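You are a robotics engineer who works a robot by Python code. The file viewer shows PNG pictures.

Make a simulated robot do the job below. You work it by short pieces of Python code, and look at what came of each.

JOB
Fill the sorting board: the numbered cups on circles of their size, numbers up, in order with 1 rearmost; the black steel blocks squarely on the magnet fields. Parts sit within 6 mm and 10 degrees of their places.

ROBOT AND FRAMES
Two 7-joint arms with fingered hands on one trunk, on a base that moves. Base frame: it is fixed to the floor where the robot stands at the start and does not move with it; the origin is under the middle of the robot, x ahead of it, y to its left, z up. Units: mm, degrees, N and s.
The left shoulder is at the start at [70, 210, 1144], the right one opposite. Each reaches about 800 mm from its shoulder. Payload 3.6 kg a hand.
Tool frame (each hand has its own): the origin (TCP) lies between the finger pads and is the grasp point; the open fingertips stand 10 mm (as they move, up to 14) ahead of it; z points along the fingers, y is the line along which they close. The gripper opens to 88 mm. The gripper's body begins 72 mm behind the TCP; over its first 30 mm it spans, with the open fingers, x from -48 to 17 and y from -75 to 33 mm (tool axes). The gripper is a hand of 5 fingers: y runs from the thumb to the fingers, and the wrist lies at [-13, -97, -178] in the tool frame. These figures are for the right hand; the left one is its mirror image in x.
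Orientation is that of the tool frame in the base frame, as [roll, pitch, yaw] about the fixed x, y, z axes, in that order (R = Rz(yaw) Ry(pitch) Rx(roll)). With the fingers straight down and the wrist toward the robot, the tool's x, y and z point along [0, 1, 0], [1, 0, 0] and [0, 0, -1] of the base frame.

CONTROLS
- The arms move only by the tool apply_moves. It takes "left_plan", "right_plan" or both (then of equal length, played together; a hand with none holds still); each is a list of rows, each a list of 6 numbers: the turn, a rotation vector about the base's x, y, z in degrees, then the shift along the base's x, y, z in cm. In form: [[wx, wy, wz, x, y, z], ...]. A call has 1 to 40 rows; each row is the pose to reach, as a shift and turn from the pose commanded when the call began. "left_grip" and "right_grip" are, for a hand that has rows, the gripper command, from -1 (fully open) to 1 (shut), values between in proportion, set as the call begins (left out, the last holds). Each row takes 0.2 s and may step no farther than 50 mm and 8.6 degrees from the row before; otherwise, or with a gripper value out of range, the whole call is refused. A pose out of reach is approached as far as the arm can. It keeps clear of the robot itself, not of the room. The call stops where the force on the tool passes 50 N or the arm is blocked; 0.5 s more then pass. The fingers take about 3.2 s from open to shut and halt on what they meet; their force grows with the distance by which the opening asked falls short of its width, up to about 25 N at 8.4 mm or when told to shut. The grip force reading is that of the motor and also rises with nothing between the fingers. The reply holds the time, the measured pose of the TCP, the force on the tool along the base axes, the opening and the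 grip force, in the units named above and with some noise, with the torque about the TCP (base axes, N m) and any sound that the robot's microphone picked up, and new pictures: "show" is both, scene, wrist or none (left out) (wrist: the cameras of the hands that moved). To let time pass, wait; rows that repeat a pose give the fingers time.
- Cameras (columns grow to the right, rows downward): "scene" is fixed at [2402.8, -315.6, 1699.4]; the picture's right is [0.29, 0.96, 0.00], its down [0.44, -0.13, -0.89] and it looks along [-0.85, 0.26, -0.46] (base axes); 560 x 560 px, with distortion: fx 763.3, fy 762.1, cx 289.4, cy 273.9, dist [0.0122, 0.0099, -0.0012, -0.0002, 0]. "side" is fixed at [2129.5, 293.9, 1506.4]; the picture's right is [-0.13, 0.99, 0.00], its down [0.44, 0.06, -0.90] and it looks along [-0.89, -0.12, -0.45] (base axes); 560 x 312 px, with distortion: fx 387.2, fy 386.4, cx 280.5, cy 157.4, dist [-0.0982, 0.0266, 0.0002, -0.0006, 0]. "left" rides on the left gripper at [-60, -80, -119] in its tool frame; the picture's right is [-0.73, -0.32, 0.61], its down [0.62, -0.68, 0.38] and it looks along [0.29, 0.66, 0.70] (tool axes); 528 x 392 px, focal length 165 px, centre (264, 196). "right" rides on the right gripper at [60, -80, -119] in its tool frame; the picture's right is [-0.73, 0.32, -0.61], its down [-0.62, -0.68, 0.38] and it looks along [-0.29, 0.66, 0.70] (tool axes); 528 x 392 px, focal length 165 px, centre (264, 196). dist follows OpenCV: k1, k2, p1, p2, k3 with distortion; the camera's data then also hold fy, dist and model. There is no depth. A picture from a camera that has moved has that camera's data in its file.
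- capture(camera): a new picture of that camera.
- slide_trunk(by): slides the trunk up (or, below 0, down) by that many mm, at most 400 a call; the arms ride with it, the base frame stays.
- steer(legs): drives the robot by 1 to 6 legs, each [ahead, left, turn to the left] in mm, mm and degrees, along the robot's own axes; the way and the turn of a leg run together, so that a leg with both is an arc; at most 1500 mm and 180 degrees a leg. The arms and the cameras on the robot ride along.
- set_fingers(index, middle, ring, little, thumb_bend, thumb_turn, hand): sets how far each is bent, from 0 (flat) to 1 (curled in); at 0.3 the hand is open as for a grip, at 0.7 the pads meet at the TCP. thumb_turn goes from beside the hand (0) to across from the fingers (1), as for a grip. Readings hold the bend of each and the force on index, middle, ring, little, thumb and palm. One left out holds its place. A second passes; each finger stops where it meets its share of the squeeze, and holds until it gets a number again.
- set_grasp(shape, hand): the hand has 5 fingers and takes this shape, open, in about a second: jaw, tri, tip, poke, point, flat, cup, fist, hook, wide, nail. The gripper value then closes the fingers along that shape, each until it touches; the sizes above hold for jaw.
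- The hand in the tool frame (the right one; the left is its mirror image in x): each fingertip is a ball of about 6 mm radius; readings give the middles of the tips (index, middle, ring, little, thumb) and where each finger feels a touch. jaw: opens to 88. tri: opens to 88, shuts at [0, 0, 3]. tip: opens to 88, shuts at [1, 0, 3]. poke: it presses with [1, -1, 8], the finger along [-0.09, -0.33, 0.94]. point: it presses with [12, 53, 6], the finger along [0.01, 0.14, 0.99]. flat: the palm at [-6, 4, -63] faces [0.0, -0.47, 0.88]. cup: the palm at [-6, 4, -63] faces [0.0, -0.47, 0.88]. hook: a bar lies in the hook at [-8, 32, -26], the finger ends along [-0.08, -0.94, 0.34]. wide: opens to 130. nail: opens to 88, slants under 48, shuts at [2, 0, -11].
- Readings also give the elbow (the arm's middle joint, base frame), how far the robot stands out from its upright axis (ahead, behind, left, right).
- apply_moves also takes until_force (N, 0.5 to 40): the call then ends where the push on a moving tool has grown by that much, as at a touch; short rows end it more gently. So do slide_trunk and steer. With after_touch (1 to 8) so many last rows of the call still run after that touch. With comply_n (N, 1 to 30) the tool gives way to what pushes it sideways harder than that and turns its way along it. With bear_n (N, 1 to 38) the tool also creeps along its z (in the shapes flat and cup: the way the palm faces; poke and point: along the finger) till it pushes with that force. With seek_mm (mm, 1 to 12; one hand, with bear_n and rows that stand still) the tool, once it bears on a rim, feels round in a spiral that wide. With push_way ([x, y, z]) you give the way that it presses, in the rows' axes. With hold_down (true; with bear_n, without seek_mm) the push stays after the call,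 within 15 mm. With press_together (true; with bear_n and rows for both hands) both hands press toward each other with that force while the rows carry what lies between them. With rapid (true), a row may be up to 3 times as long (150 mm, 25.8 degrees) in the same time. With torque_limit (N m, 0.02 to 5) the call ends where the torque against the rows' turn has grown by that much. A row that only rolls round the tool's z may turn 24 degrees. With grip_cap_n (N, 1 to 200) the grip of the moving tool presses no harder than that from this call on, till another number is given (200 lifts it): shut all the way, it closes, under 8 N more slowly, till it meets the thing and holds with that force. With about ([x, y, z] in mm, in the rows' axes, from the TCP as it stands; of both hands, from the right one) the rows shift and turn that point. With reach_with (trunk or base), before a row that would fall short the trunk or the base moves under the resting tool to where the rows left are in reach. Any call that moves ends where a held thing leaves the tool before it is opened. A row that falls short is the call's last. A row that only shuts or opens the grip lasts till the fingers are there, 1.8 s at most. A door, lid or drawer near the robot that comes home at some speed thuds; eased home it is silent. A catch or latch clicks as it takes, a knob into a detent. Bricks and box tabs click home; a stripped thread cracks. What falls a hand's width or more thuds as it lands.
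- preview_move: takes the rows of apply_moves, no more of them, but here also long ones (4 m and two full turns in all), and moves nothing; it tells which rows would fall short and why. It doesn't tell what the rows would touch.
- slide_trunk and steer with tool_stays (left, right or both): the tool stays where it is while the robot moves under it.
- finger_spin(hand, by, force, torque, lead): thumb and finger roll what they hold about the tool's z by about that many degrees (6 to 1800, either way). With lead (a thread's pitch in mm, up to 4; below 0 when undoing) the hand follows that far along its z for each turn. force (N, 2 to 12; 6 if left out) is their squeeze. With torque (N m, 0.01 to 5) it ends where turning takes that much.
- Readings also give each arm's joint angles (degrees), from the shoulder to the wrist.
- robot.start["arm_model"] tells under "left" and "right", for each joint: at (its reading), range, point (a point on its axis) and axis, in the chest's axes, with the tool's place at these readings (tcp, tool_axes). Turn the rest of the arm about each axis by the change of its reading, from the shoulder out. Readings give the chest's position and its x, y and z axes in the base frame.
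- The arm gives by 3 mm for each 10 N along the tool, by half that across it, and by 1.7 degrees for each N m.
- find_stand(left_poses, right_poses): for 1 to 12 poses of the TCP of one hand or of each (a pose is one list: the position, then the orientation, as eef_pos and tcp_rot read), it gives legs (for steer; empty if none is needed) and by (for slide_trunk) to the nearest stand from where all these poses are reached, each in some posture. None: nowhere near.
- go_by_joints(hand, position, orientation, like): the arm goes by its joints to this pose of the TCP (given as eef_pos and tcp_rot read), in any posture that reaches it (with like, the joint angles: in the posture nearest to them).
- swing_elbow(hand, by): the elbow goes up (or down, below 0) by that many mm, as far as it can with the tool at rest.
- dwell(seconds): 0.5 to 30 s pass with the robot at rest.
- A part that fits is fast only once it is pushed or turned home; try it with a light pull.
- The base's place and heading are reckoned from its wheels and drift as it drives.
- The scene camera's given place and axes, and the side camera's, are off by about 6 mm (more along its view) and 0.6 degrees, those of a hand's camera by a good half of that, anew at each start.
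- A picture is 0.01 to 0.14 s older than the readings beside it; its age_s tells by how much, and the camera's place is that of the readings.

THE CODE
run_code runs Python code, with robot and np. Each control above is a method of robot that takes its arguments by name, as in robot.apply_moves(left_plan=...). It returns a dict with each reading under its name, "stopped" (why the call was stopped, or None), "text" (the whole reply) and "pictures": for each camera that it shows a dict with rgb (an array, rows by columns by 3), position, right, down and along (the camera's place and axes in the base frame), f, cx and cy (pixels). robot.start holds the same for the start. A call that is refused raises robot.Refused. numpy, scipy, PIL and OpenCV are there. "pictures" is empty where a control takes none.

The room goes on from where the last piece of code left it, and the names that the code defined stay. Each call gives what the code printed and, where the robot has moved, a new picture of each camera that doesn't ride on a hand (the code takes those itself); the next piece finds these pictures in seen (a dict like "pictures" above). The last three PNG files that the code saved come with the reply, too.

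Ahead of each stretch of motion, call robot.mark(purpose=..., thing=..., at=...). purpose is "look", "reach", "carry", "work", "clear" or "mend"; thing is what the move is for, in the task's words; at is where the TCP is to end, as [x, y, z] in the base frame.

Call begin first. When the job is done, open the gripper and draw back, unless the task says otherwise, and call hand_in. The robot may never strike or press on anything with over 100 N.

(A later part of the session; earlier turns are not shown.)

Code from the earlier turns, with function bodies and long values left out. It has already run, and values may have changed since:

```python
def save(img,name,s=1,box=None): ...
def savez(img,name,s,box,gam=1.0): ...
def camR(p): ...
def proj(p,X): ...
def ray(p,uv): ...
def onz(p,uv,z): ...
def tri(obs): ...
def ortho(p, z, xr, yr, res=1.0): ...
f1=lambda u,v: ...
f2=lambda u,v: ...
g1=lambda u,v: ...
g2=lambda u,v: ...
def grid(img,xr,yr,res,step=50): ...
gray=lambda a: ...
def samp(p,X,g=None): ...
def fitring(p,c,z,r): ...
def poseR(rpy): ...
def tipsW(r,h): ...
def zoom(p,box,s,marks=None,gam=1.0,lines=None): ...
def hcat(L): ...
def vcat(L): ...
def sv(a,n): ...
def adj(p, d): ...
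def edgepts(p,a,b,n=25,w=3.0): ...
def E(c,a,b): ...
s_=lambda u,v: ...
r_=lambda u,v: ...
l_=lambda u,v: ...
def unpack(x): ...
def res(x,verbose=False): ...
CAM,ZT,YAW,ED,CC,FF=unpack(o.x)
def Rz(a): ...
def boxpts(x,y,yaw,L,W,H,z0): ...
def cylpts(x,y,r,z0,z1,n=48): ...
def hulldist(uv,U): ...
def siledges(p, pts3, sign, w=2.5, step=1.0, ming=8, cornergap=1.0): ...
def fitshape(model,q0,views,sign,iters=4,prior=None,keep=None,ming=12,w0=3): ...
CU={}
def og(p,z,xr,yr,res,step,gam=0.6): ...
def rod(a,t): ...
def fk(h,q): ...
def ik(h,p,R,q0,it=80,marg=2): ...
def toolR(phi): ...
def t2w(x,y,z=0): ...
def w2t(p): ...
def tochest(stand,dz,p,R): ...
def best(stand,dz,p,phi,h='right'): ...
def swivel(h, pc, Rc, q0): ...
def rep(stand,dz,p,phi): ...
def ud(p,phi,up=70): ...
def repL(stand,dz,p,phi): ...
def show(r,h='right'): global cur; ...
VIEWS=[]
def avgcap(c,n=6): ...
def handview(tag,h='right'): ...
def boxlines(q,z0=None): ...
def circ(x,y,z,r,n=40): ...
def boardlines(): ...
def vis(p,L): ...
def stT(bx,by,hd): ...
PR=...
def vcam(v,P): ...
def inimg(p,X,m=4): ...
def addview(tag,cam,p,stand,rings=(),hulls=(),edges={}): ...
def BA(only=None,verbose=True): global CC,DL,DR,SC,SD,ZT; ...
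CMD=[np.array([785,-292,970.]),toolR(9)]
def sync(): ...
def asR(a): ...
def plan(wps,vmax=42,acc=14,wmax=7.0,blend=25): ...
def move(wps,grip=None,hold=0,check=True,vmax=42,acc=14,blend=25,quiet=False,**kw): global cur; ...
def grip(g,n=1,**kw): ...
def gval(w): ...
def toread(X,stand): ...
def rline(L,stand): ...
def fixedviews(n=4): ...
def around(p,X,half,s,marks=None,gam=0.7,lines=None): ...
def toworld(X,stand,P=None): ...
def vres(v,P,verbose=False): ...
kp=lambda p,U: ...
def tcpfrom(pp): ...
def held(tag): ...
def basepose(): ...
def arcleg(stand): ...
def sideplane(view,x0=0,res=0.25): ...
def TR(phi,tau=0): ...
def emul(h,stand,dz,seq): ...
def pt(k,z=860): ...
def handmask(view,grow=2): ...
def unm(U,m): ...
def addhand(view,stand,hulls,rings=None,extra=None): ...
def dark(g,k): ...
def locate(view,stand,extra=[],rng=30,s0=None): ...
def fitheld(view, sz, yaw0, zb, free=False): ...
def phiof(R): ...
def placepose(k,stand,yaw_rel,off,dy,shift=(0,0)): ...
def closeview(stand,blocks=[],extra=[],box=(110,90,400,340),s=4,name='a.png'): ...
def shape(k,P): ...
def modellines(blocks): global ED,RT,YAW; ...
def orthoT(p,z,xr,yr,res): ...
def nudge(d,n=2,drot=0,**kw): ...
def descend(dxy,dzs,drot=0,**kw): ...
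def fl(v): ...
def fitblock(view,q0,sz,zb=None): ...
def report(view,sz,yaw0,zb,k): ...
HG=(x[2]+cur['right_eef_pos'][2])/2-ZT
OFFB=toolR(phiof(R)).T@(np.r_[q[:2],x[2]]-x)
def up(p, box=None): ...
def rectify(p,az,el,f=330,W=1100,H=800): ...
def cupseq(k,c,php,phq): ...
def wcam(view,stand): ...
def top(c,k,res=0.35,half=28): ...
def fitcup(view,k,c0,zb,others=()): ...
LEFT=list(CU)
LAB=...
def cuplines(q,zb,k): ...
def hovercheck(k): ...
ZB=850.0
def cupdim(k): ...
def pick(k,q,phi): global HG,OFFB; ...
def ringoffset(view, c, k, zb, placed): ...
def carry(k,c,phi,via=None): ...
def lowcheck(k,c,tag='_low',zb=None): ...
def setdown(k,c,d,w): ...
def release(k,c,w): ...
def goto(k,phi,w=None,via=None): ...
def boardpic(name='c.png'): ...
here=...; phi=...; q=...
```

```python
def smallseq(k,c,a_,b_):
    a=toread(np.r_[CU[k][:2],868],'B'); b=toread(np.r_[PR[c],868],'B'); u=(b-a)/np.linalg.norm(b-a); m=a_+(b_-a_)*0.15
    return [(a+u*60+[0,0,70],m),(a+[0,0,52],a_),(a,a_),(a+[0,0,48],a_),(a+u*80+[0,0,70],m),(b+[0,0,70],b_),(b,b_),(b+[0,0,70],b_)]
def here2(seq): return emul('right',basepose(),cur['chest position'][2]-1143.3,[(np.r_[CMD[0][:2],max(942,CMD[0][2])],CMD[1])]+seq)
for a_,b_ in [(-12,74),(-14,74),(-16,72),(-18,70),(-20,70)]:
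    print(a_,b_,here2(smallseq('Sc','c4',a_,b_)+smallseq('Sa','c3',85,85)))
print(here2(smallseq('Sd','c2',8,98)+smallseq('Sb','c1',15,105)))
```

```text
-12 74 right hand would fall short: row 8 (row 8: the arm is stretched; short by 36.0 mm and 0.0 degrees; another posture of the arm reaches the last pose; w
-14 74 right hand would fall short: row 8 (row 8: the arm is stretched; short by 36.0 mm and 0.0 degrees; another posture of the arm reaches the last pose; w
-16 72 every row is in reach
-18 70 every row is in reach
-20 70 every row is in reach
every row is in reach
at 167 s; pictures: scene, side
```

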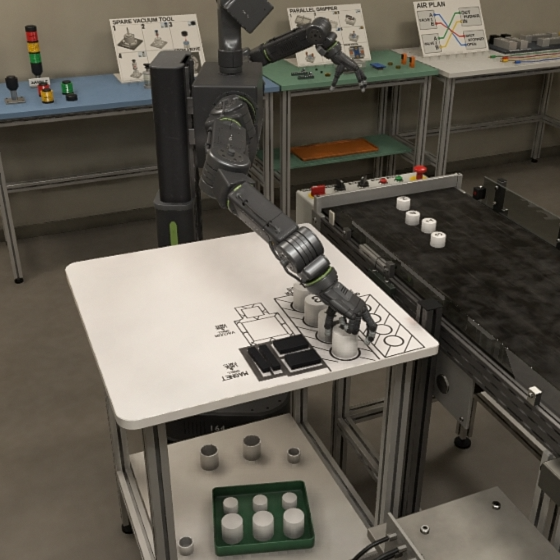

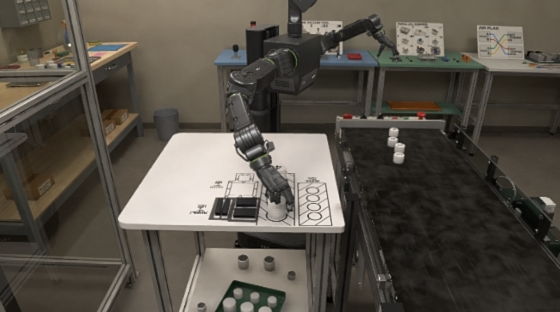

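```python
k='Sc'; phi=-18; phq=69; S=smallseq(k,'c4',phi,phq)
move([(np.r_[CMD[0][:2],925],CMD[1])],acc=8,quiet=True)
robot.mark(purpose='reach',thing=LAB[k],at=fl(S[2][0]))
move([(CMD[0]+[-35,32,15],52),S[0],S[1],(S[2][0]+[0,0,32],phi)],grip=gval(52),acc=11,blend=30)
q=hovercheck(k); boardpic()
```

```text
stopped None t 174.2
  eef_pos [760.9, 576.0, 901.6];  tcp_rot [179.8, 0.2, 72.2];  contact_force [-0.8, -0.2, 0.0];  grip_width 52.3;  grip_force 0.0;  finger forces [0.1, 0.1, 0.0, 0.0, 0.0, 0.0];  fingertips [[7.9, 32.7, 3.0], [-7.0, 32.1, 3.3], [-20.4, -5.6, -45.9], [-30.3, -6.6, -51.0], [0.5, -32.3, 3.2]];  joint angles [112.4, 7.4, -144.8, 73.7, 105.9, -80.1, 139.7];  elbow [729.6, 351.1, 1236.0];
  base [386.4, 87.0, 70.8] chest [389.3, 90.9, 1141.6] out [659.0, 267.0, 579.0, 304.0]
  EXTRA ["right joints allow a turn about the tool's z of: [0.0, -110.0]"]
tcp [759.58 576.32 901.37] expected [759.98 573.09 850.  ] fit [759.48 574.59  18.78] 0.09837866408663487 [91]
at 174 s; pictures: scene, side, a.png, c.png
```

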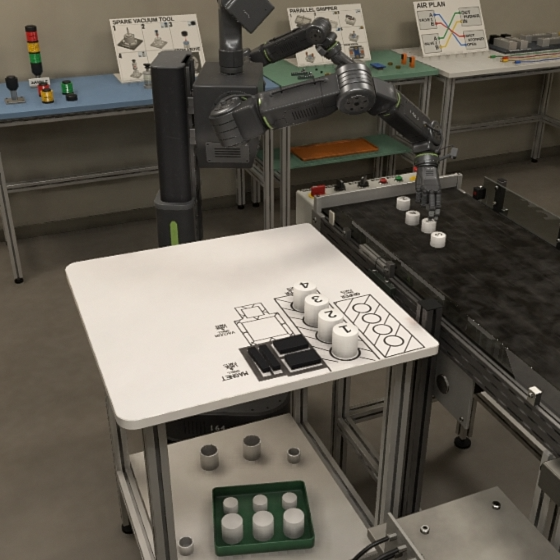

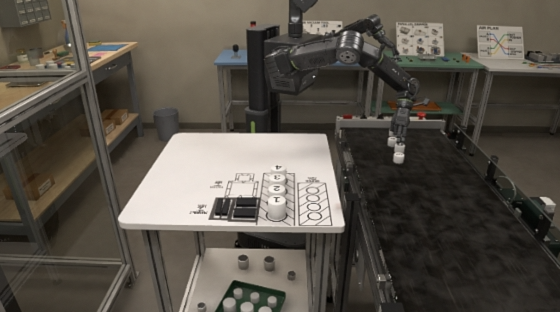

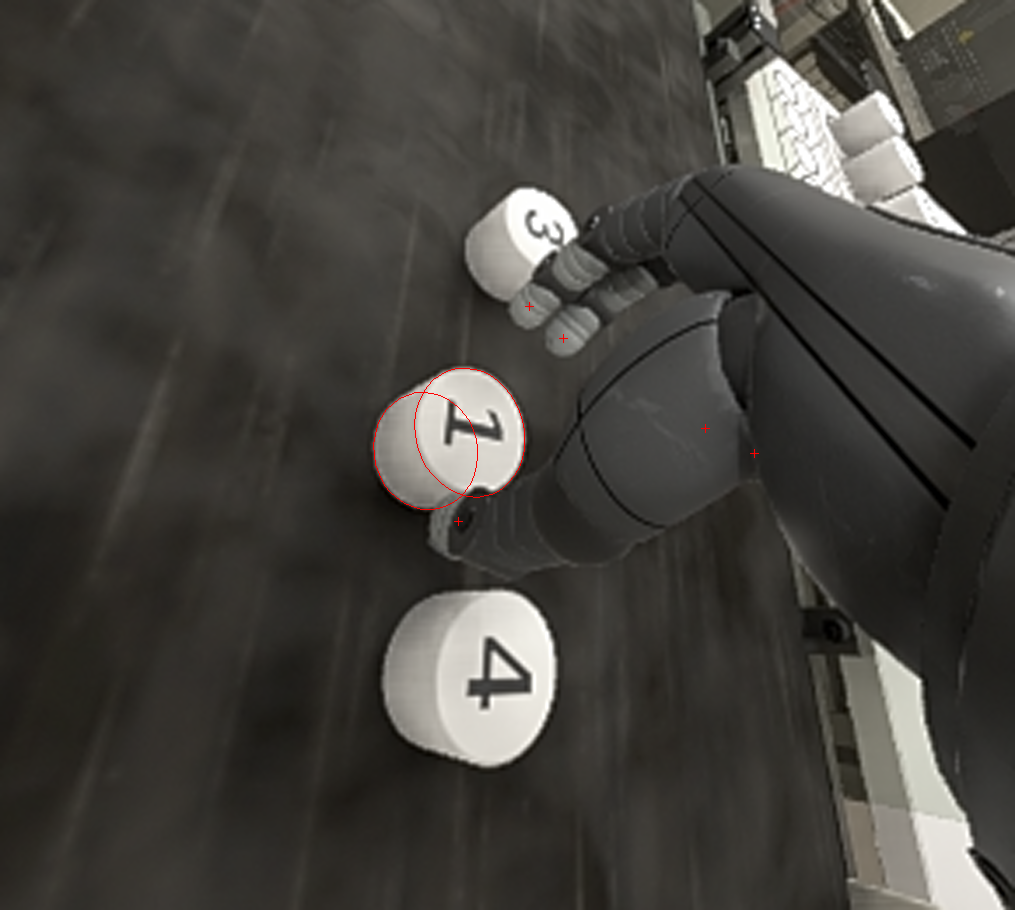

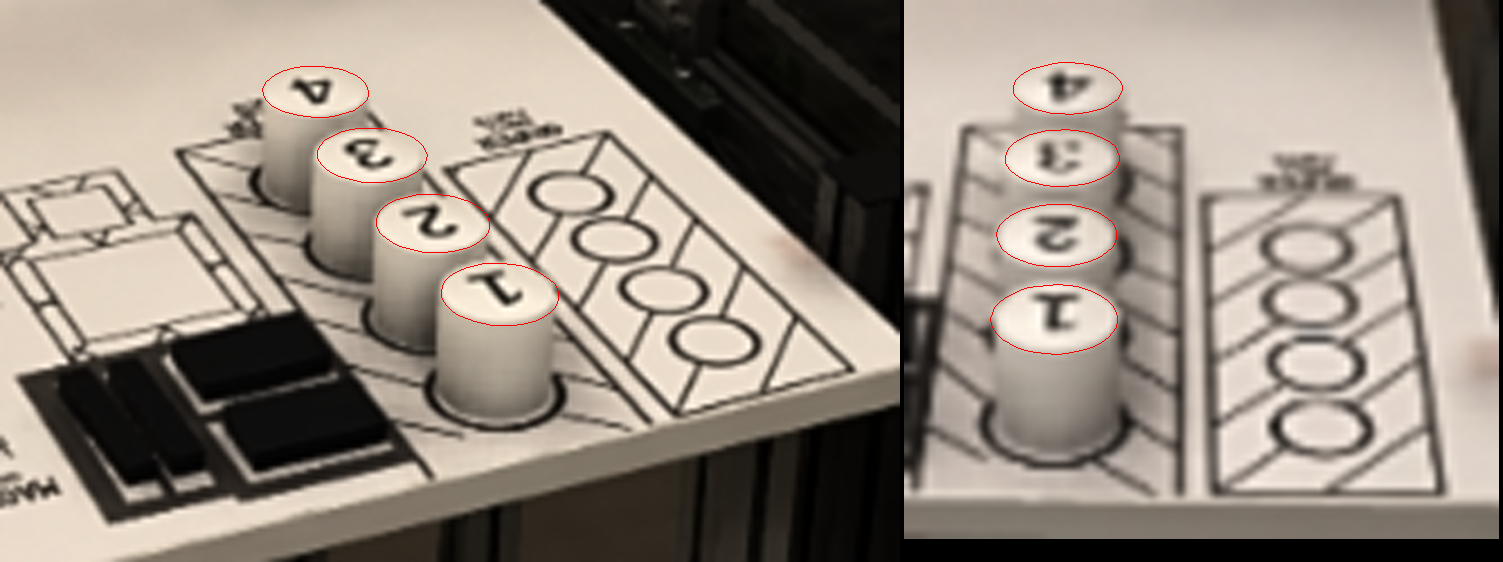

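```python
def pick(k,q,phi):
    global HG,OFFB
    zg=888 if k[0]=='L' else 868
    x,R=tcpfrom(VIEWS[-1][2]); err=(x+cur['right_eef_pos'])/2-CMD[0]
    tgt=np.r_[q[:2]-0.5*err[:2],zg]+toolR(phi)@[0.1,-0.3,0]
    r=move([(tgt,phi)],vmax=12,acc=4.5,quiet=True)
    assert not r['stopped'] and max(r['right_finger forces'])<1, 'touch on the way down'
    grip(1,1,grip_cap_n=8)
    p,x,R=held(k+'_grip'); HG=(x[2]+cur['right_eef_pos'][2])/2-ZB; t=np.array(cur['right_fingertips']); y0=(t[0,1]+t[1,1])/4+t[4,1]/2+0.7
    qq,e,n=fitcup(VIEWS[-1],k,x+R@[0,y0,0],ZB,LEFT); OFFB=toolR(phiof(R)).T@(np.r_[qq[:2],x[2]]-x); print('tcp',x,'cup',qq,'in hand',OFFB,y0,e,n)
    sv(zoom(p,(170,130,370,310),4,x+t@R.T,0.8,cuplines(qq,ZB,k)),'b.png')
    f=cur['right_finger forces']; return min(f[0],f[1])>2 and f[4]>5 and abs(OFFB[0])<3
def carry(k,c,phq):
    G=toread([*PR[c],ZT],'B')+[0.6,0.8,0]-toolR(phq)@OFFB; robot.mark(purpose='carry',thing=LAB[k],at=fl(G+[0,0,HG])); zc=ZB+HG+72
    a=CMD[0].copy(); u=np.r_[(G-a)[:2],0]; u/=np.linalg.norm(u); p0=phiof(CMD[1])
    r=move([(a+[0,0,48],CMD[1]),(np.r_[(a+u*80)[:2],zc],p0+0.17*(phq-p0)),(np.r_[G[:2],zc],phq),(G+[0,0,HG+9],phq)],blend=18,acc=9,vmax=42)
    LEFT.remove(k); assert not r['stopped']
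    return lowcheck(k,c)
t=here2([])  if False else emul('right',basepose(),cur['chest position'][2]-1143.3,S[2:]); print(t)
if t.startswith('every') and pick('Sc',q,phi):
    d=carry('Sc','c4',phq)
```

```text
every row is in reach
stopped None t 177.7
  eef_pos [758.9, 573.3, 869.3];  tcp_rot [179.8, 0.2, 72.2];  contact_force [-0.6, 0.2, 0.2];  grip_width 29.6;  grip_force 8.5;  finger forces [4.2, 3.8, 0.0, 0.1, 7.5, 0.0];  fingertips [[6.9, 20.0, 4.1], [-7.5, 19.0, 2.9], [-21.3, -5.3, -50.9], [-30.4, -7.1, -55.9], [-0.2, -24.2, 2.1]];  joint angles [108.3, 6.8, -145.2, 72.3, 104.0, -78.1, 141.7];  elbow [727.2, 359.0, 1213.1];
  base [386.4, 87.0, 70.8] chest [389.2, 90.9, 1141.6] out [657.0, 267.0, 579.0, 301.0]
  EXTRA ['left_mean force: [-0.14, 0.01, 0.02]', 'right_mean force: [0.01, -0.05, 0.28]', 'right_touch: [[7.0, 15.6, 4.2], [-6.2, 15.8, 3.3], -, -, [1.2, -19.2, 2.1]]', "right joints allow a turn about the tool's z of: [0.0, -110.0]"]
tcp [759.27 576.18 868.94] cup [758.66 576.3   18.88] in hand [-0.07 -0.62 -0.  ] -1.6499999999999997 0.10193585844038466 [49]
stopped None t 182.6
  eef_pos [1221.0, 256.1, 877.7];  tcp_rot [179.9, 0.0, 158.9];  contact_force [-0.2, -0.2, 0.0];  grip_width 29.9;  grip_force 7.9;  finger forces [4.0, 3.6, 0.0, 0.0, 7.6, 0.0];  fingertips [[8.0, 19.7, 3.6], [-7.2, 20.5, 2.9], [-20.6, -3.8, -54.4], [-30.7, -5.1, -59.2], [0.1, -23.7, 2.6]];  joint angles [81.8, 72.2, -113.9, 22.0, 153.4, -56.3, -66.0];  elbow [916.1, 96.9, 1110.5];
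  base [386.4, 87.0, 70.8] chest [390.7, 89.3, 1141.1] out [487.0, 267.0, 577.0, 789.0]
  EXTRA ['right_touch: [[7.3, 16.0, 2.7], [-6.2, 16.6, 3.2], -, -, [0.0, -19.3, 2.0]]', "right joints allow a turn about the tool's z of: [120.0, 0.0]"]
cup - circle [ 0.98 -1.25] print shift [0.58 0.82] 434
at 183 s; pictures: scene, side, b.png, a.png
```

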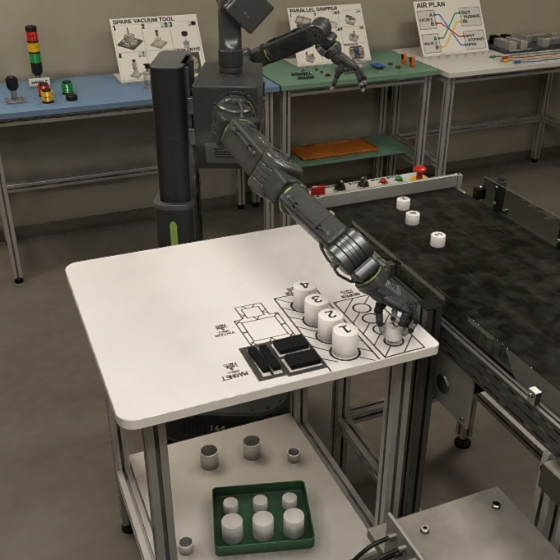

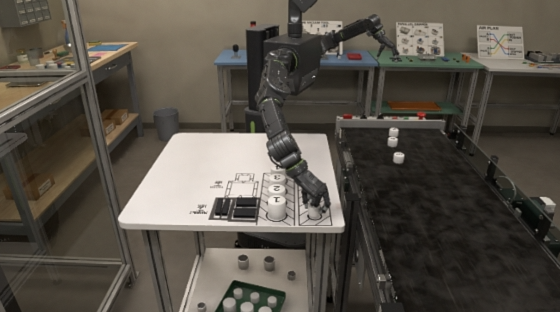

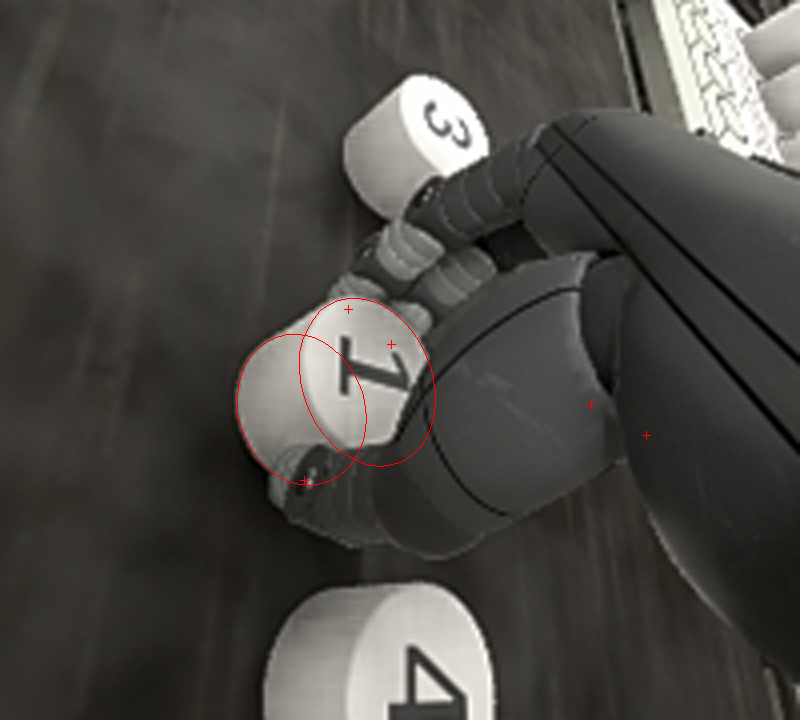

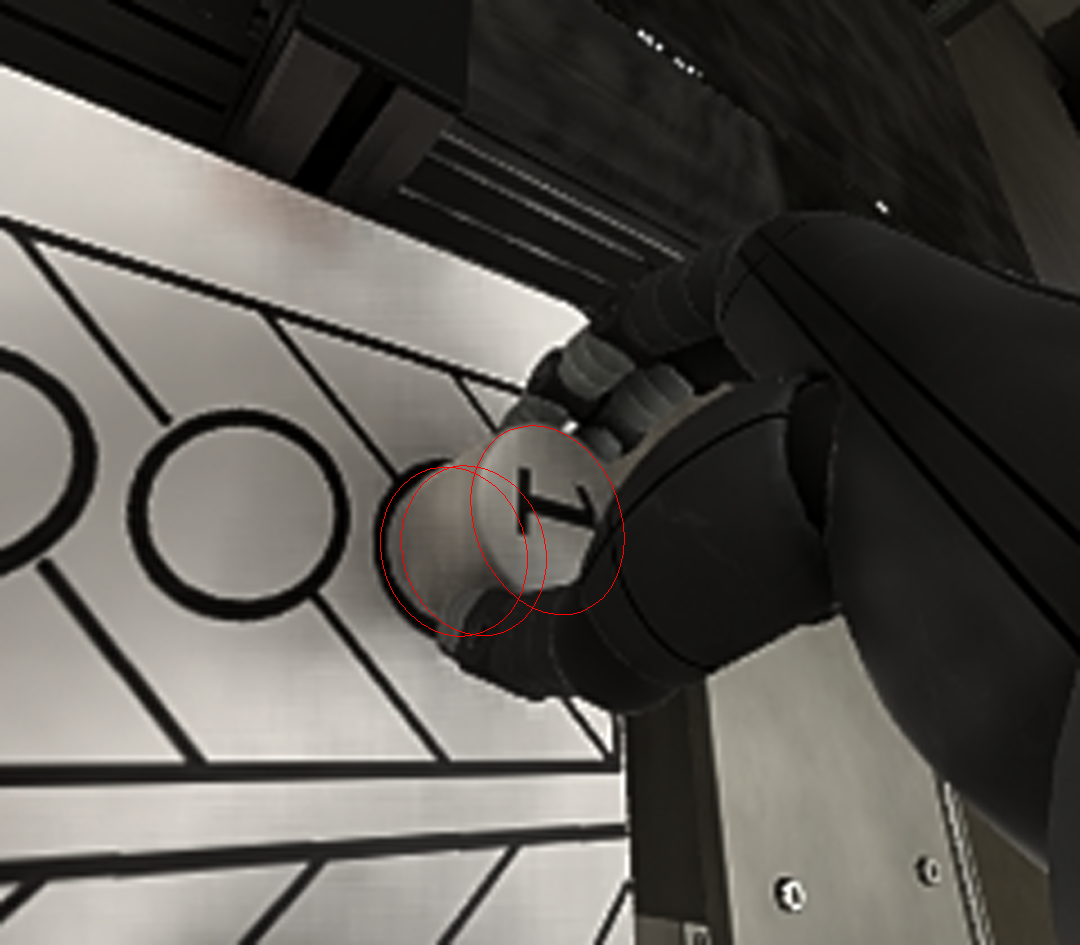

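```python
if setdown('Sc','c4',d,53):
    phi=84; t=here2(smallseq('Sa','c3',phi,phi)); print(t)
    if t.startswith('every'): q=goto('Sa',phi); boardpic()
```

```text
stopped None t 184.7
  eef_pos [1221.6, 258.9, 867.5];  tcp_rot [-180.0, 0.0, 159.0];  contact_force [-0.4, 0.2, 0.8];  grip_width 30.0;  grip_force 8.5;  finger forces [4.0, 3.7, 0.0, 0.0, 7.8, 0.0];  fingertips [[8.0, 19.7, 3.6], [-7.2, 20.5, 2.9], [-20.6, -3.8, -54.4], [-30.7, -5.1, -59.2], [0.1, -23.7, 2.6]];  joint angles [78.3, 70.6, -112.3, 19.6, 155.7, -56.4, -67.4];  elbow [913.7, 104.8, 1104.5];
  base [386.4, 87.0, 70.8] chest [390.5, 89.3, 1141.1] out [489.0, 267.0, 577.0, 787.0]
  EXTRA ['right_touch: [[6.8, 15.7, 3.6], [-6.4, 16.4, 3.0], -, -, [0.3, -19.2, 2.5]]', "right joints allow a turn about the tool's z of: [20.0, 0.0]"]
cup - circle [-0.12  0.63] print shift [1.99 2.53] 396
stopped None t 186.3
  eef_pos [1221.7, 259.0, 867.0];  tcp_rot [-180.0, 0.0, 159.0];  contact_force [-0.1, 0.0, 0.0];  grip_width 53.2;  grip_force 0.1;  finger forces [0.0, 0.0, 0.1, 0.0, 0.1, 0.1];  fingertips [[6.6, 32.2, 3.3], [-6.4, 31.8, 2.5], [-20.0, -5.8, -47.7], [-29.9, -7.4, -51.9], [1.1, -33.3, 2.4]];  joint angles [78.2, 70.6, -112.3, 19.6, 155.7, -56.3, -67.4];  elbow [913.7, 104.8, 1104.5];
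  base [386.4, 87.0, 70.8] chest [390.7, 89.4, 1141.0] out [496.0, 267.0, 577.0, 787.0]
  EXTRA ['left_mean force: [-0.19, 0.02, 0.13]', 'right_mean force: [-0.07, 0.04, 0.41]', "right joints allow a turn about the tool's z of: [20.0, 0.0]"]
every row is in reach
stopped None t 191.4
  eef_pos [601.8, 576.9, 900.4];  tcp_rot [-180.0, 0.3, 173.9];  contact_force [0.4, -0.5, 1.1];  grip_width 53.3;  grip_force 0.1;  finger forces [0.0, 0.1, 0.0, 0.0, 0.0, 0.1];  fingertips [[6.6, 32.2, 3.3], [-6.4, 31.8, 2.5], [-20.1, -6.6, -45.8], [-30.2, -6.3, -52.6], [1.1, -33.3, 2.4]];  joint angles [92.8, 30.8, -104.7, 108.2, 50.8, -64.0, 77.0];  elbow [827.7, 300.7, 1147.4];
  base [386.4, 87.0, 70.8] chest [388.7, 90.0, 1139.5] out [593.0, 267.0, 579.0, 407.0]
  EXTRA ["right joints allow a turn about the tool's z of: [100.0, -120.0]"]
tcp [602.99 577.53 898.86] expected [601.95 574.86 850.  ] fit [601.33 575.99  18.65] 0.09794713861163018 [99]
at 191 s; pictures: scene, side, a.png, c.png
```

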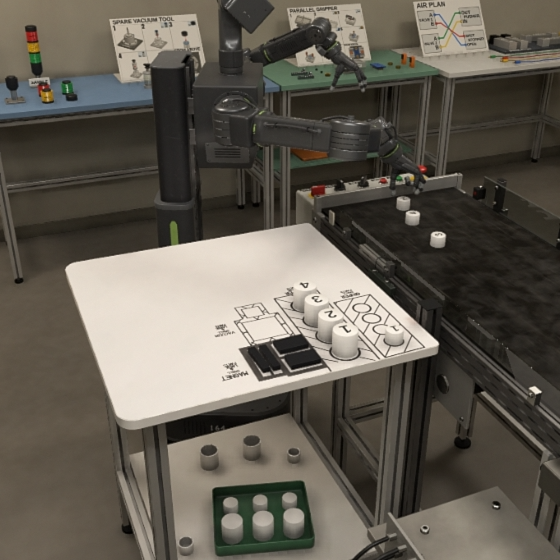

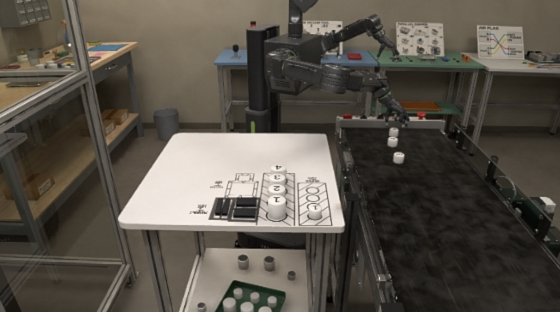

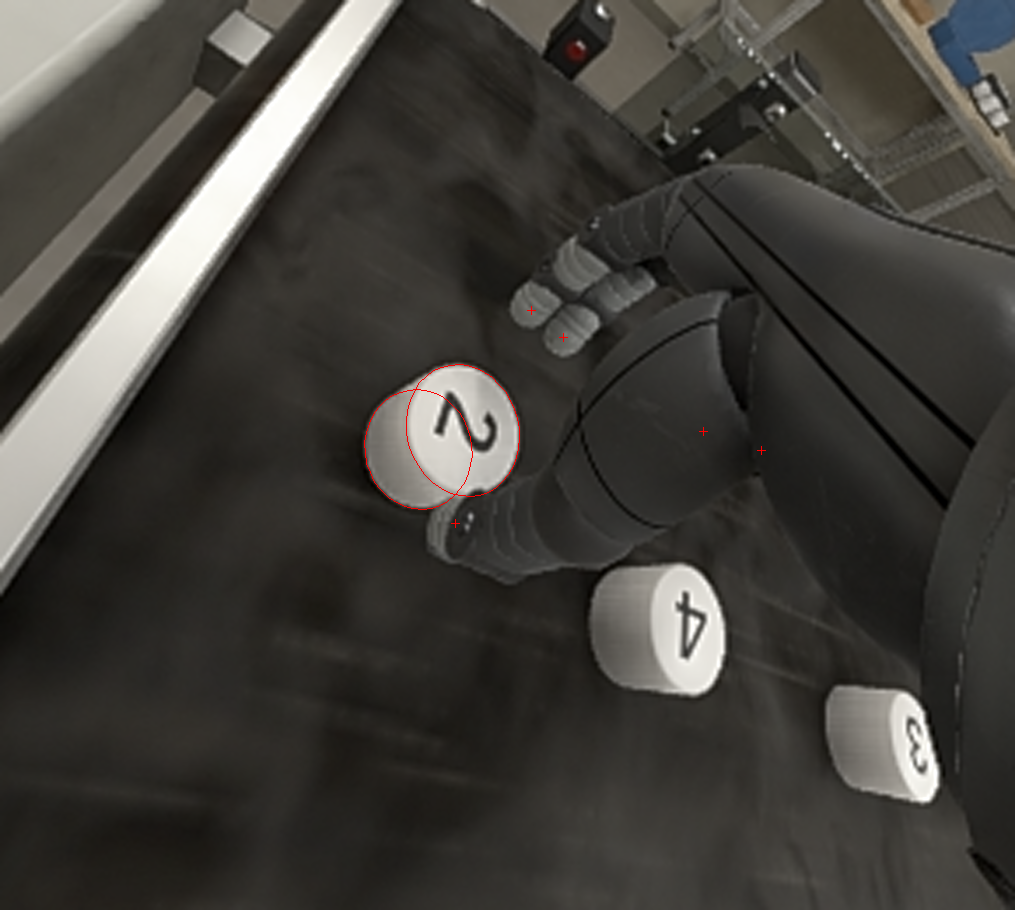

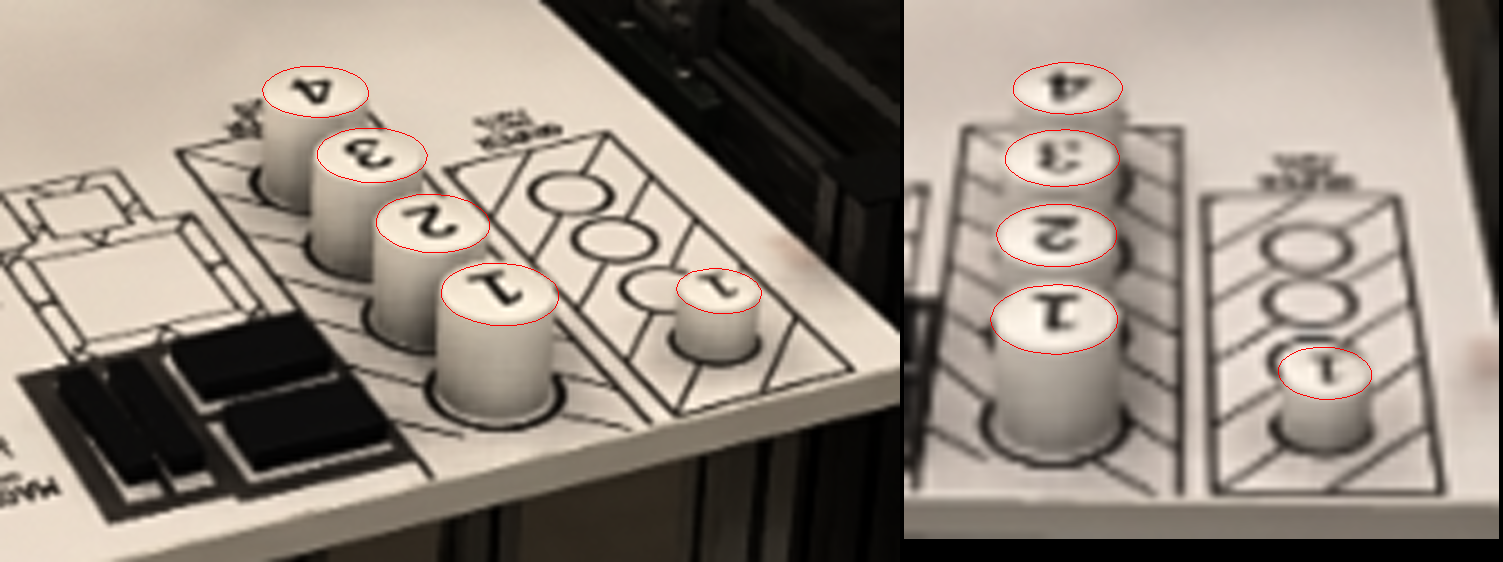

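```python
def gotosmall(k,c,opts):
    global phi,phq
    for a_,b_ in opts:
        S=smallseq(k,c,a_,b_); t=here2(S); print(a_,b_,t)
        if t.startswith('every'): break
    else: return None
    phi,phq=a_,b_; robot.mark(purpose='reach',thing=LAB[k],at=fl(S[2][0]))
    r=move([(np.r_[CMD[0][:2],938],CMD[1]),S[0],S[1],(S[2][0]+[0,0,32],phi)],acc=10,blend=24); assert not r['stopped']
    q=hovercheck(k); boardpic(); return q
if pick('Sa',q,phi):
    d=carry('Sa','c3',phi)
    if np.linalg.norm(d)<4 and setdown('Sa','c3',d,53):
        q=gotosmall('Sd','c2',[(8,98),(2,92),(14,104)])
```

```text
stopped None t 194.7
  eef_pos [601.6, 574.7, 867.8];  tcp_rot [-180.0, 0.3, 173.9];  contact_force [0.0, 0.0, 0.4];  grip_width 28.4;  grip_force 7.7;  finger forces [3.8, 4.2, 0.0, 0.0, 8.2, 0.1];  fingertips [[7.0, 18.7, 2.5], [-8.4, 18.9, 2.8], [-19.9, -5.3, -50.6], [-30.6, -6.2, -56.1], [0.3, -23.6, 2.9]];  joint angles [89.9, 29.9, -107.1, 107.0, 46.4, -62.0, 79.5];  elbow [826.7, 305.6, 1130.9];
  base [386.4, 87.0, 70.8] chest [388.7, 90.0, 1139.2] out [583.0, 267.0, 579.0, 405.0]
  EXTRA ['left_mean force: [0.06, -0.27, -0.11]', 'right_mean force: [0.03, 0.01, 0.02]', 'right_touch: [[4.9, 15.0, 3.2], [-7.2, 14.8, 2.5], -, -, [-0.5, -19.4, 3.3]]', "right joints allow a turn about the tool's z of: [100.0, -40.0]"]
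tcp [601.39 575.33 867.37] cup [600.88 573.56  18.83] in hand [ 0.32 -1.81 -0.  ] -1.7000000000000022 0.09842806983704122 [48]
stopped None t 200.6
  eef_pos [1175.1, 254.8, 878.2];  tcp_rot [180.0, 0.0, 174.1];  contact_force [-0.2, 0.2, -0.1];  grip_width 28.3;  grip_force 8.3;  finger forces [4.0, 4.2, 0.1, 0.0, 8.4, 0.0];  fingertips [[7.0, 18.7, 2.5], [-7.6, 18.6, 4.5], [-21.0, -3.4, -54.6], [-31.2, -6.0, -58.9], [0.3, -23.6, 2.9]];  joint angles [88.7, 83.4, -111.6, 44.6, 142.8, -56.3, -70.5];  elbow [916.2, 40.1, 1125.7];
  base [386.4, 87.0, 70.8] chest [390.6, 89.3, 1139.4] out [471.0, 267.0, 577.0, 773.0]
  EXTRA ['right_touch: [[5.2, 14.9, 3.5], [-7.5, 15.0, 3.5], -, -, [-1.0, -20.3, 3.2]]', "right joints allow a turn about the tool's z of: [140.0, -10.0]"]
cup - circle [-0.66 -0.08] print shift [0.59 0.32] 387
stopped None t 202.3
  eef_pos [1174.6, 255.5, 867.5];  tcp_rot [180.0, 0.1, 174.0];  contact_force [0.5, 0.1, 2.0];  grip_width 27.8;  grip_force 8.0;  finger forces [3.9, 5.0, 0.0, 0.0, 8.6, 0.0];  fingertips [[7.0, 18.7, 2.5], [-6.6, 19.5, 2.8], [-21.0, -3.4, -54.6], [-31.2, -6.0, -58.9], [-0.9, -23.7, 2.8]];  joint angles [85.9, 82.1, -111.6, 42.9, 146.2, -55.4, -72.6];  elbow [916.3, 47.5, 1124.5];
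  base [386.4, 87.0, 70.8] chest [390.2, 89.3, 1139.4] out [473.0, 267.0, 577.0, 773.0]
  EXTRA ['right_touch: [[4.5, 14.9, 3.1], [-5.9, 15.8, 2.7], -, -, [-1.2, -19.9, 2.7]]', "right joints allow a turn about the tool's z of: [30.0, -10.0]"]
cup - circle [-0.03  0.98] print shift [1.02 2.57] 371
stopped None t 204.0
  eef_pos [1174.5, 256.9, 865.3];  tcp_rot [180.0, 0.0, 174.0];  contact_force [-0.1, 0.0, -0.1];  grip_width 53.7;  grip_force 0.1;  finger forces [0.0, 0.1, 0.1, 0.0, 0.0, 0.1];  fingertips [[7.3, 32.0, 4.2], [-8.5, 31.5, 3.0], [-20.6, -5.2, -47.5], [-31.2, -6.4, -52.6], [-0.4, -32.5, 3.0]];  joint angles [85.6, 82.0, -111.7, 42.7, 146.4, -55.4, -72.8];  elbow [917.8, 49.1, 1122.4];
  base [386.4, 87.0, 70.8] chest [390.6, 89.4, 1139.4] out [481.0, 267.0, 577.0, 773.0]
  EXTRA ['left_mean force: [0.17, 0.09, 0.12]', 'right_mean force: [0.33, 0.07, 0.7]', "right joints allow a turn about the tool's z of: [30.0, -10.0]"]
8 98 every row is in reach
stopped None t 208.6
  eef_pos [846.2, 557.5, 899.3];  tcp_rot [-180.0, 0.1, 98.1];  contact_force [0.0, 0.7, -1.0];  grip_width 53.8;  grip_force 0.0;  finger forces [0.1, 0.0, 0.0, 0.0, 0.0, 0.1];  fingertips [[7.3, 32.0, 4.2], [-8.5, 31.5, 3.0], [-20.3, -4.7, -45.9], [-29.9, -6.5, -52.2], [-0.4, -32.5, 3.0]];  joint angles [109.5, 32.3, -132.1, 88.0, 73.7, -76.1, 120.6];  elbow [834.5, 283.2, 1211.6];
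  base [386.4, 87.0, 70.8] chest [389.3, 90.6, 1139.0] out [631.0, 267.0, 579.0, 434.0]
  EXTRA ["right joints allow a turn about the tool's z of: [30.0, -80.0]"]
tcp [845.37 557.62 899.53] expected [844.45 555.9  850.  ] fit [844.65 556.85  18.82] 0.0999304129364873 [94]
at 209 s; pictures: scene, side, b.png, a.png, c.png
```

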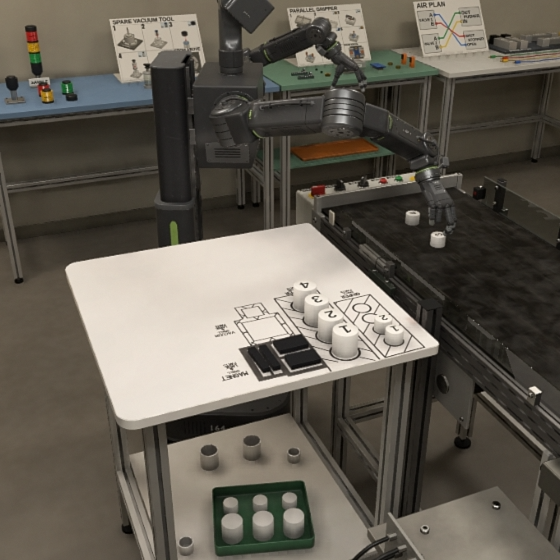

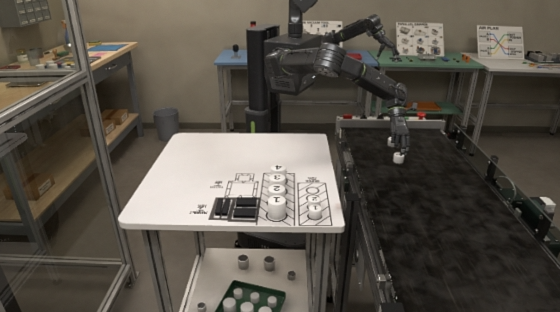

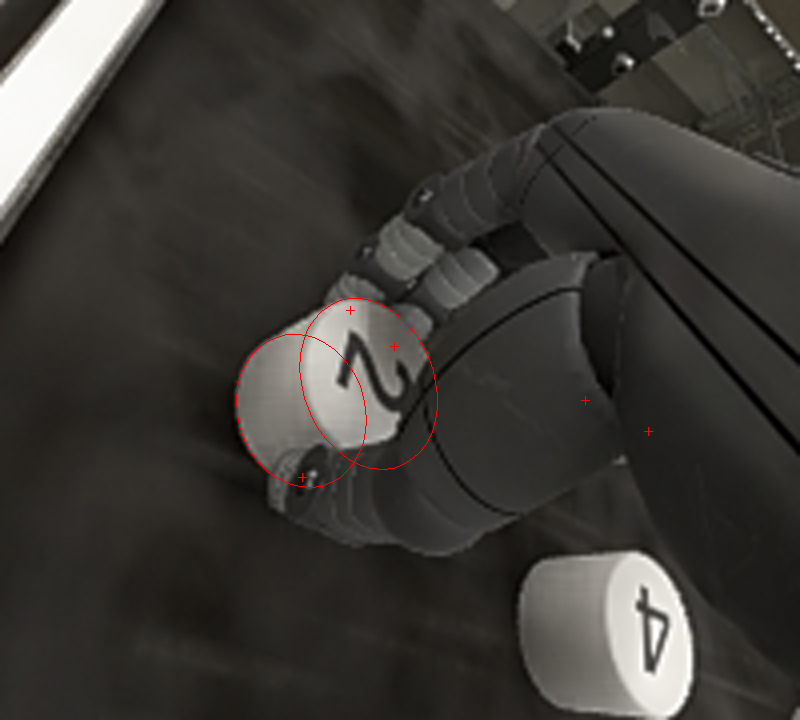

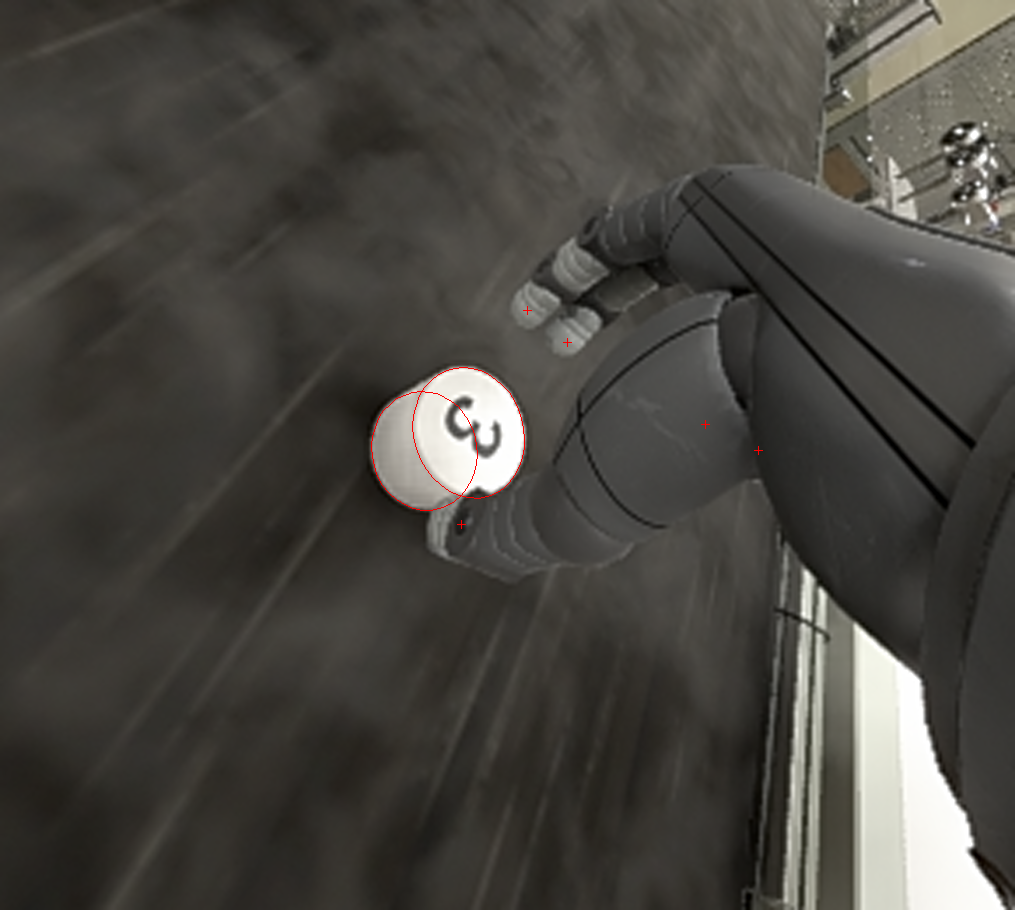

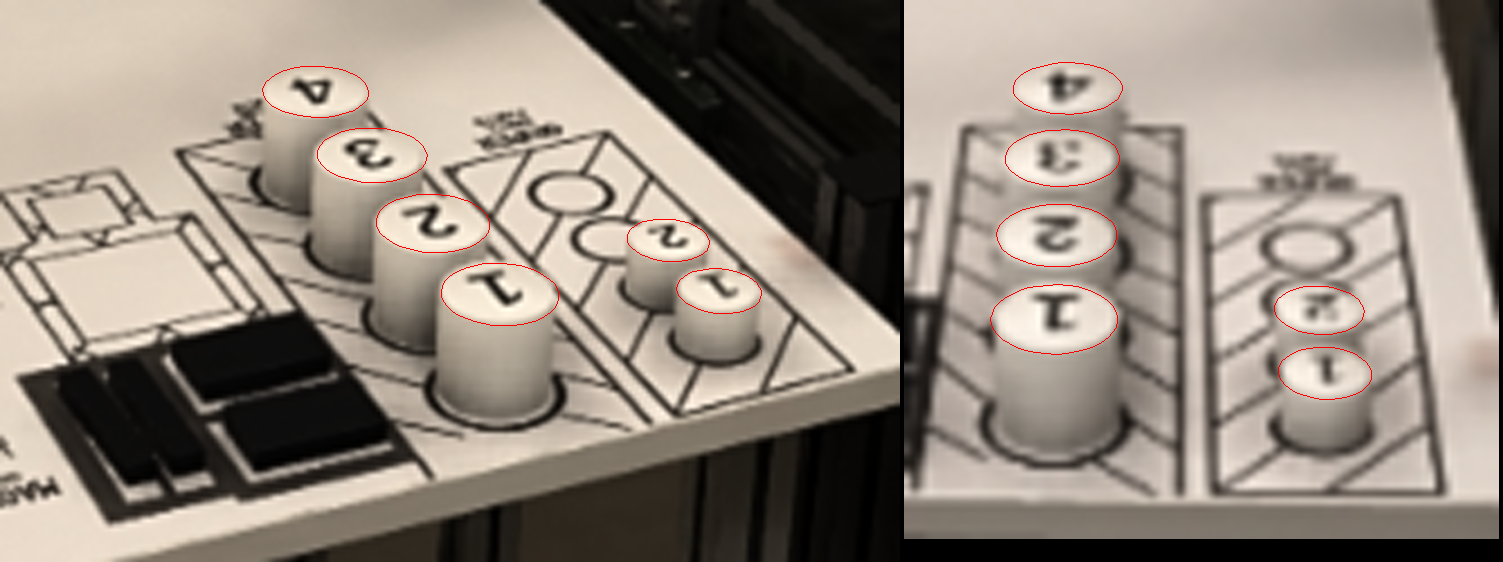

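```python
if pick('Sd',q,phi):
    d=carry('Sd','c2',phq)
    if np.linalg.norm(d)<4 and setdown('Sd','c2',d+[0,1.0],53):
        q=gotosmall('Sb','c1',[(18,108),(12,102),(24,114)])
```

```text
stopped None t 211.9
  eef_pos [842.7, 558.1, 868.6];  tcp_rot [-180.0, 0.1, 98.1];  contact_force [-0.4, 0.3, -0.6];  grip_width 30.4;  grip_force 6.3;  finger forces [2.7, 2.8, 0.1, 0.0, 5.5, 0.1];  fingertips [[6.4, 20.1, 3.3], [-8.3, 20.0, 2.9], [-20.9, -6.1, -51.3], [-29.9, -6.7, -55.7], [-0.7, -23.6, 2.2]];  joint angles [105.4, 31.3, -132.3, 86.5, 71.3, -74.2, 122.9];  elbow [833.2, 290.2, 1192.2];
  base [386.4, 87.0, 70.8] chest [389.2, 90.6, 1139.0] out [628.0, 267.0, 579.0, 429.0]
  EXTRA ['left_mean force: [0.01, -0.01, 0.05]', 'right_mean force: [0.15, 0.02, 0.1]', 'right_touch: [[6.3, 15.7, 2.7], [-6.3, 16.3, 3.1], -, -, [0.6, -19.1, 1.9]]', "right joints allow a turn about the tool's z of: [30.0, -70.0]"]
tcp [842.89 557.82 868.2 ] cup [842.52 557.05  18.82] in hand [-0.71 -0.47 -0.  ] -1.0750000000000004 0.10960314749856792 [49]
stopped None t 217.3
  eef_pos [1125.4, 249.6, 879.6];  tcp_rot [-179.9, 0.1, -172.0];  contact_force [-0.6, -0.7, 0.1];  grip_width 30.4;  grip_force 7.8;  finger forces [3.6, 3.6, 0.0, 0.1, 7.1, 0.0];  fingertips [[7.0, 19.0, 3.3], [-7.5, 19.6, 2.7], [-21.1, -3.5, -55.6], [-31.0, -3.3, -60.3], [-0.7, -23.6, 2.2]];  joint angles [108.1, 90.4, -126.0, 58.6, 136.3, -60.1, -75.1];  elbow [907.0, 2.5, 1130.7];
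  base [386.4, 87.0, 70.8] chest [389.7, 88.3, 1139.7] out [450.0, 267.0, 577.0, 754.0]
  EXTRA ['right_touch: [[6.9, 16.2, 2.5], [-6.5, 16.2, 3.8], -, -, [0.2, -20.3, 2.5]]', "right joints allow a turn about the tool's z of: [120.0, -20.0]"]
cup - circle [-1.17  0.67] print shift [1.07 1.07] 248
stopped None t 219.0
  eef_pos [1126.9, 249.7, 866.7];  tcp_rot [-179.9, 0.1, -172.0];  contact_force [0.0, -0.1, 1.1];  grip_width 30.7;  grip_force 7.9;  finger forces [3.7, 3.7, 0.1, 0.1, 7.4, 0.1];  fingertips [[7.0, 19.0, 3.3], [-7.5, 19.6, 2.7], [-21.1, -3.5, -55.6], [-31.0, -3.3, -60.3], [-0.7, -23.6, 2.2]];  joint angles [105.6, 89.1, -127.6, 57.2, 140.7, -58.5, -78.1];  elbow [910.5, 11.7, 1129.9];
  base [386.4, 87.0, 70.8] chest [389.6, 88.3, 1139.8] out [450.0, 267.0, 577.0, 755.0]
  EXTRA ['right_touch: [[8.1, 15.4, 2.7], [-5.5, 16.1, 2.7], -, -, [0.2, -20.5, 2.7]]', "right joints allow a turn about the tool's z of: [140.0, -20.0]"]
cup - circle [0.2  0.58] print shift [1.04 0.34] 240
stopped None t 220.8
  eef_pos [1126.9, 249.6, 866.2];  tcp_rot [-179.9, 0.1, -172.1];  contact_force [0.2, -0.5, -0.3];  grip_width 53.4;  grip_force 0.0;  finger forces [0.0, 0.0, 0.0, 0.0, 0.0, 0.0];  fingertips [[7.1, 31.9, 4.1], [-6.7, 31.8, 3.0], [-20.7, -6.1, -46.8], [-30.6, -6.6, -52.7], [0.0, -33.1, 2.3]];  joint angles [105.5, 89.1, -127.6, 57.2, 140.7, -58.4, -78.1];  elbow [910.5, 11.7, 1129.9];
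  base [386.4, 87.0, 70.8] chest [389.7, 88.4, 1139.7] out [456.0, 267.0, 577.0, 755.0]
  EXTRA ['left_mean force: [-0.07, -0.12, -0.05]', 'right_mean force: [0.01, 0.24, 0.57]', "right joints allow a turn about the tool's z of: [140.0, -20.0]"]
18 108 every row is in reach
stopped None t 226.2
  eef_pos [699.4, 557.7, 901.1];  tcp_rot [-179.9, 0.2, 108.1];  contact_force [-0.9, 0.2, -0.7];  grip_width 53.4;  grip_force 0.2;  finger forces [0.1, 0.0, 0.0, 0.0, 0.0, 0.1];  fingertips [[7.1, 31.9, 4.1], [-6.7, 31.8, 3.0], [-20.7, -6.1, -46.8], [-30.2, -7.4, -52.1], [0.0, -33.1, 2.3]];  joint angles [114.5, 15.9, -134.1, 98.8, 79.7, -75.1, 133.3];  elbow [763.7, 329.7, 1246.7];
  base [386.4, 87.0, 70.8] chest [388.3, 90.1, 1140.9] out [587.0, 267.0, 579.0, 343.0]
  EXTRA ["right joints allow a turn about the tool's z of: [40.0, -80.0]"]
tcp [698.51 557.43 901.44] expected [698.67 555.99 850.  ] fit [701.49 556.27  18.88] 0.09940947989976223 [93]
at 226 s; pictures: scene, side, b.png, a.png, c.png
```

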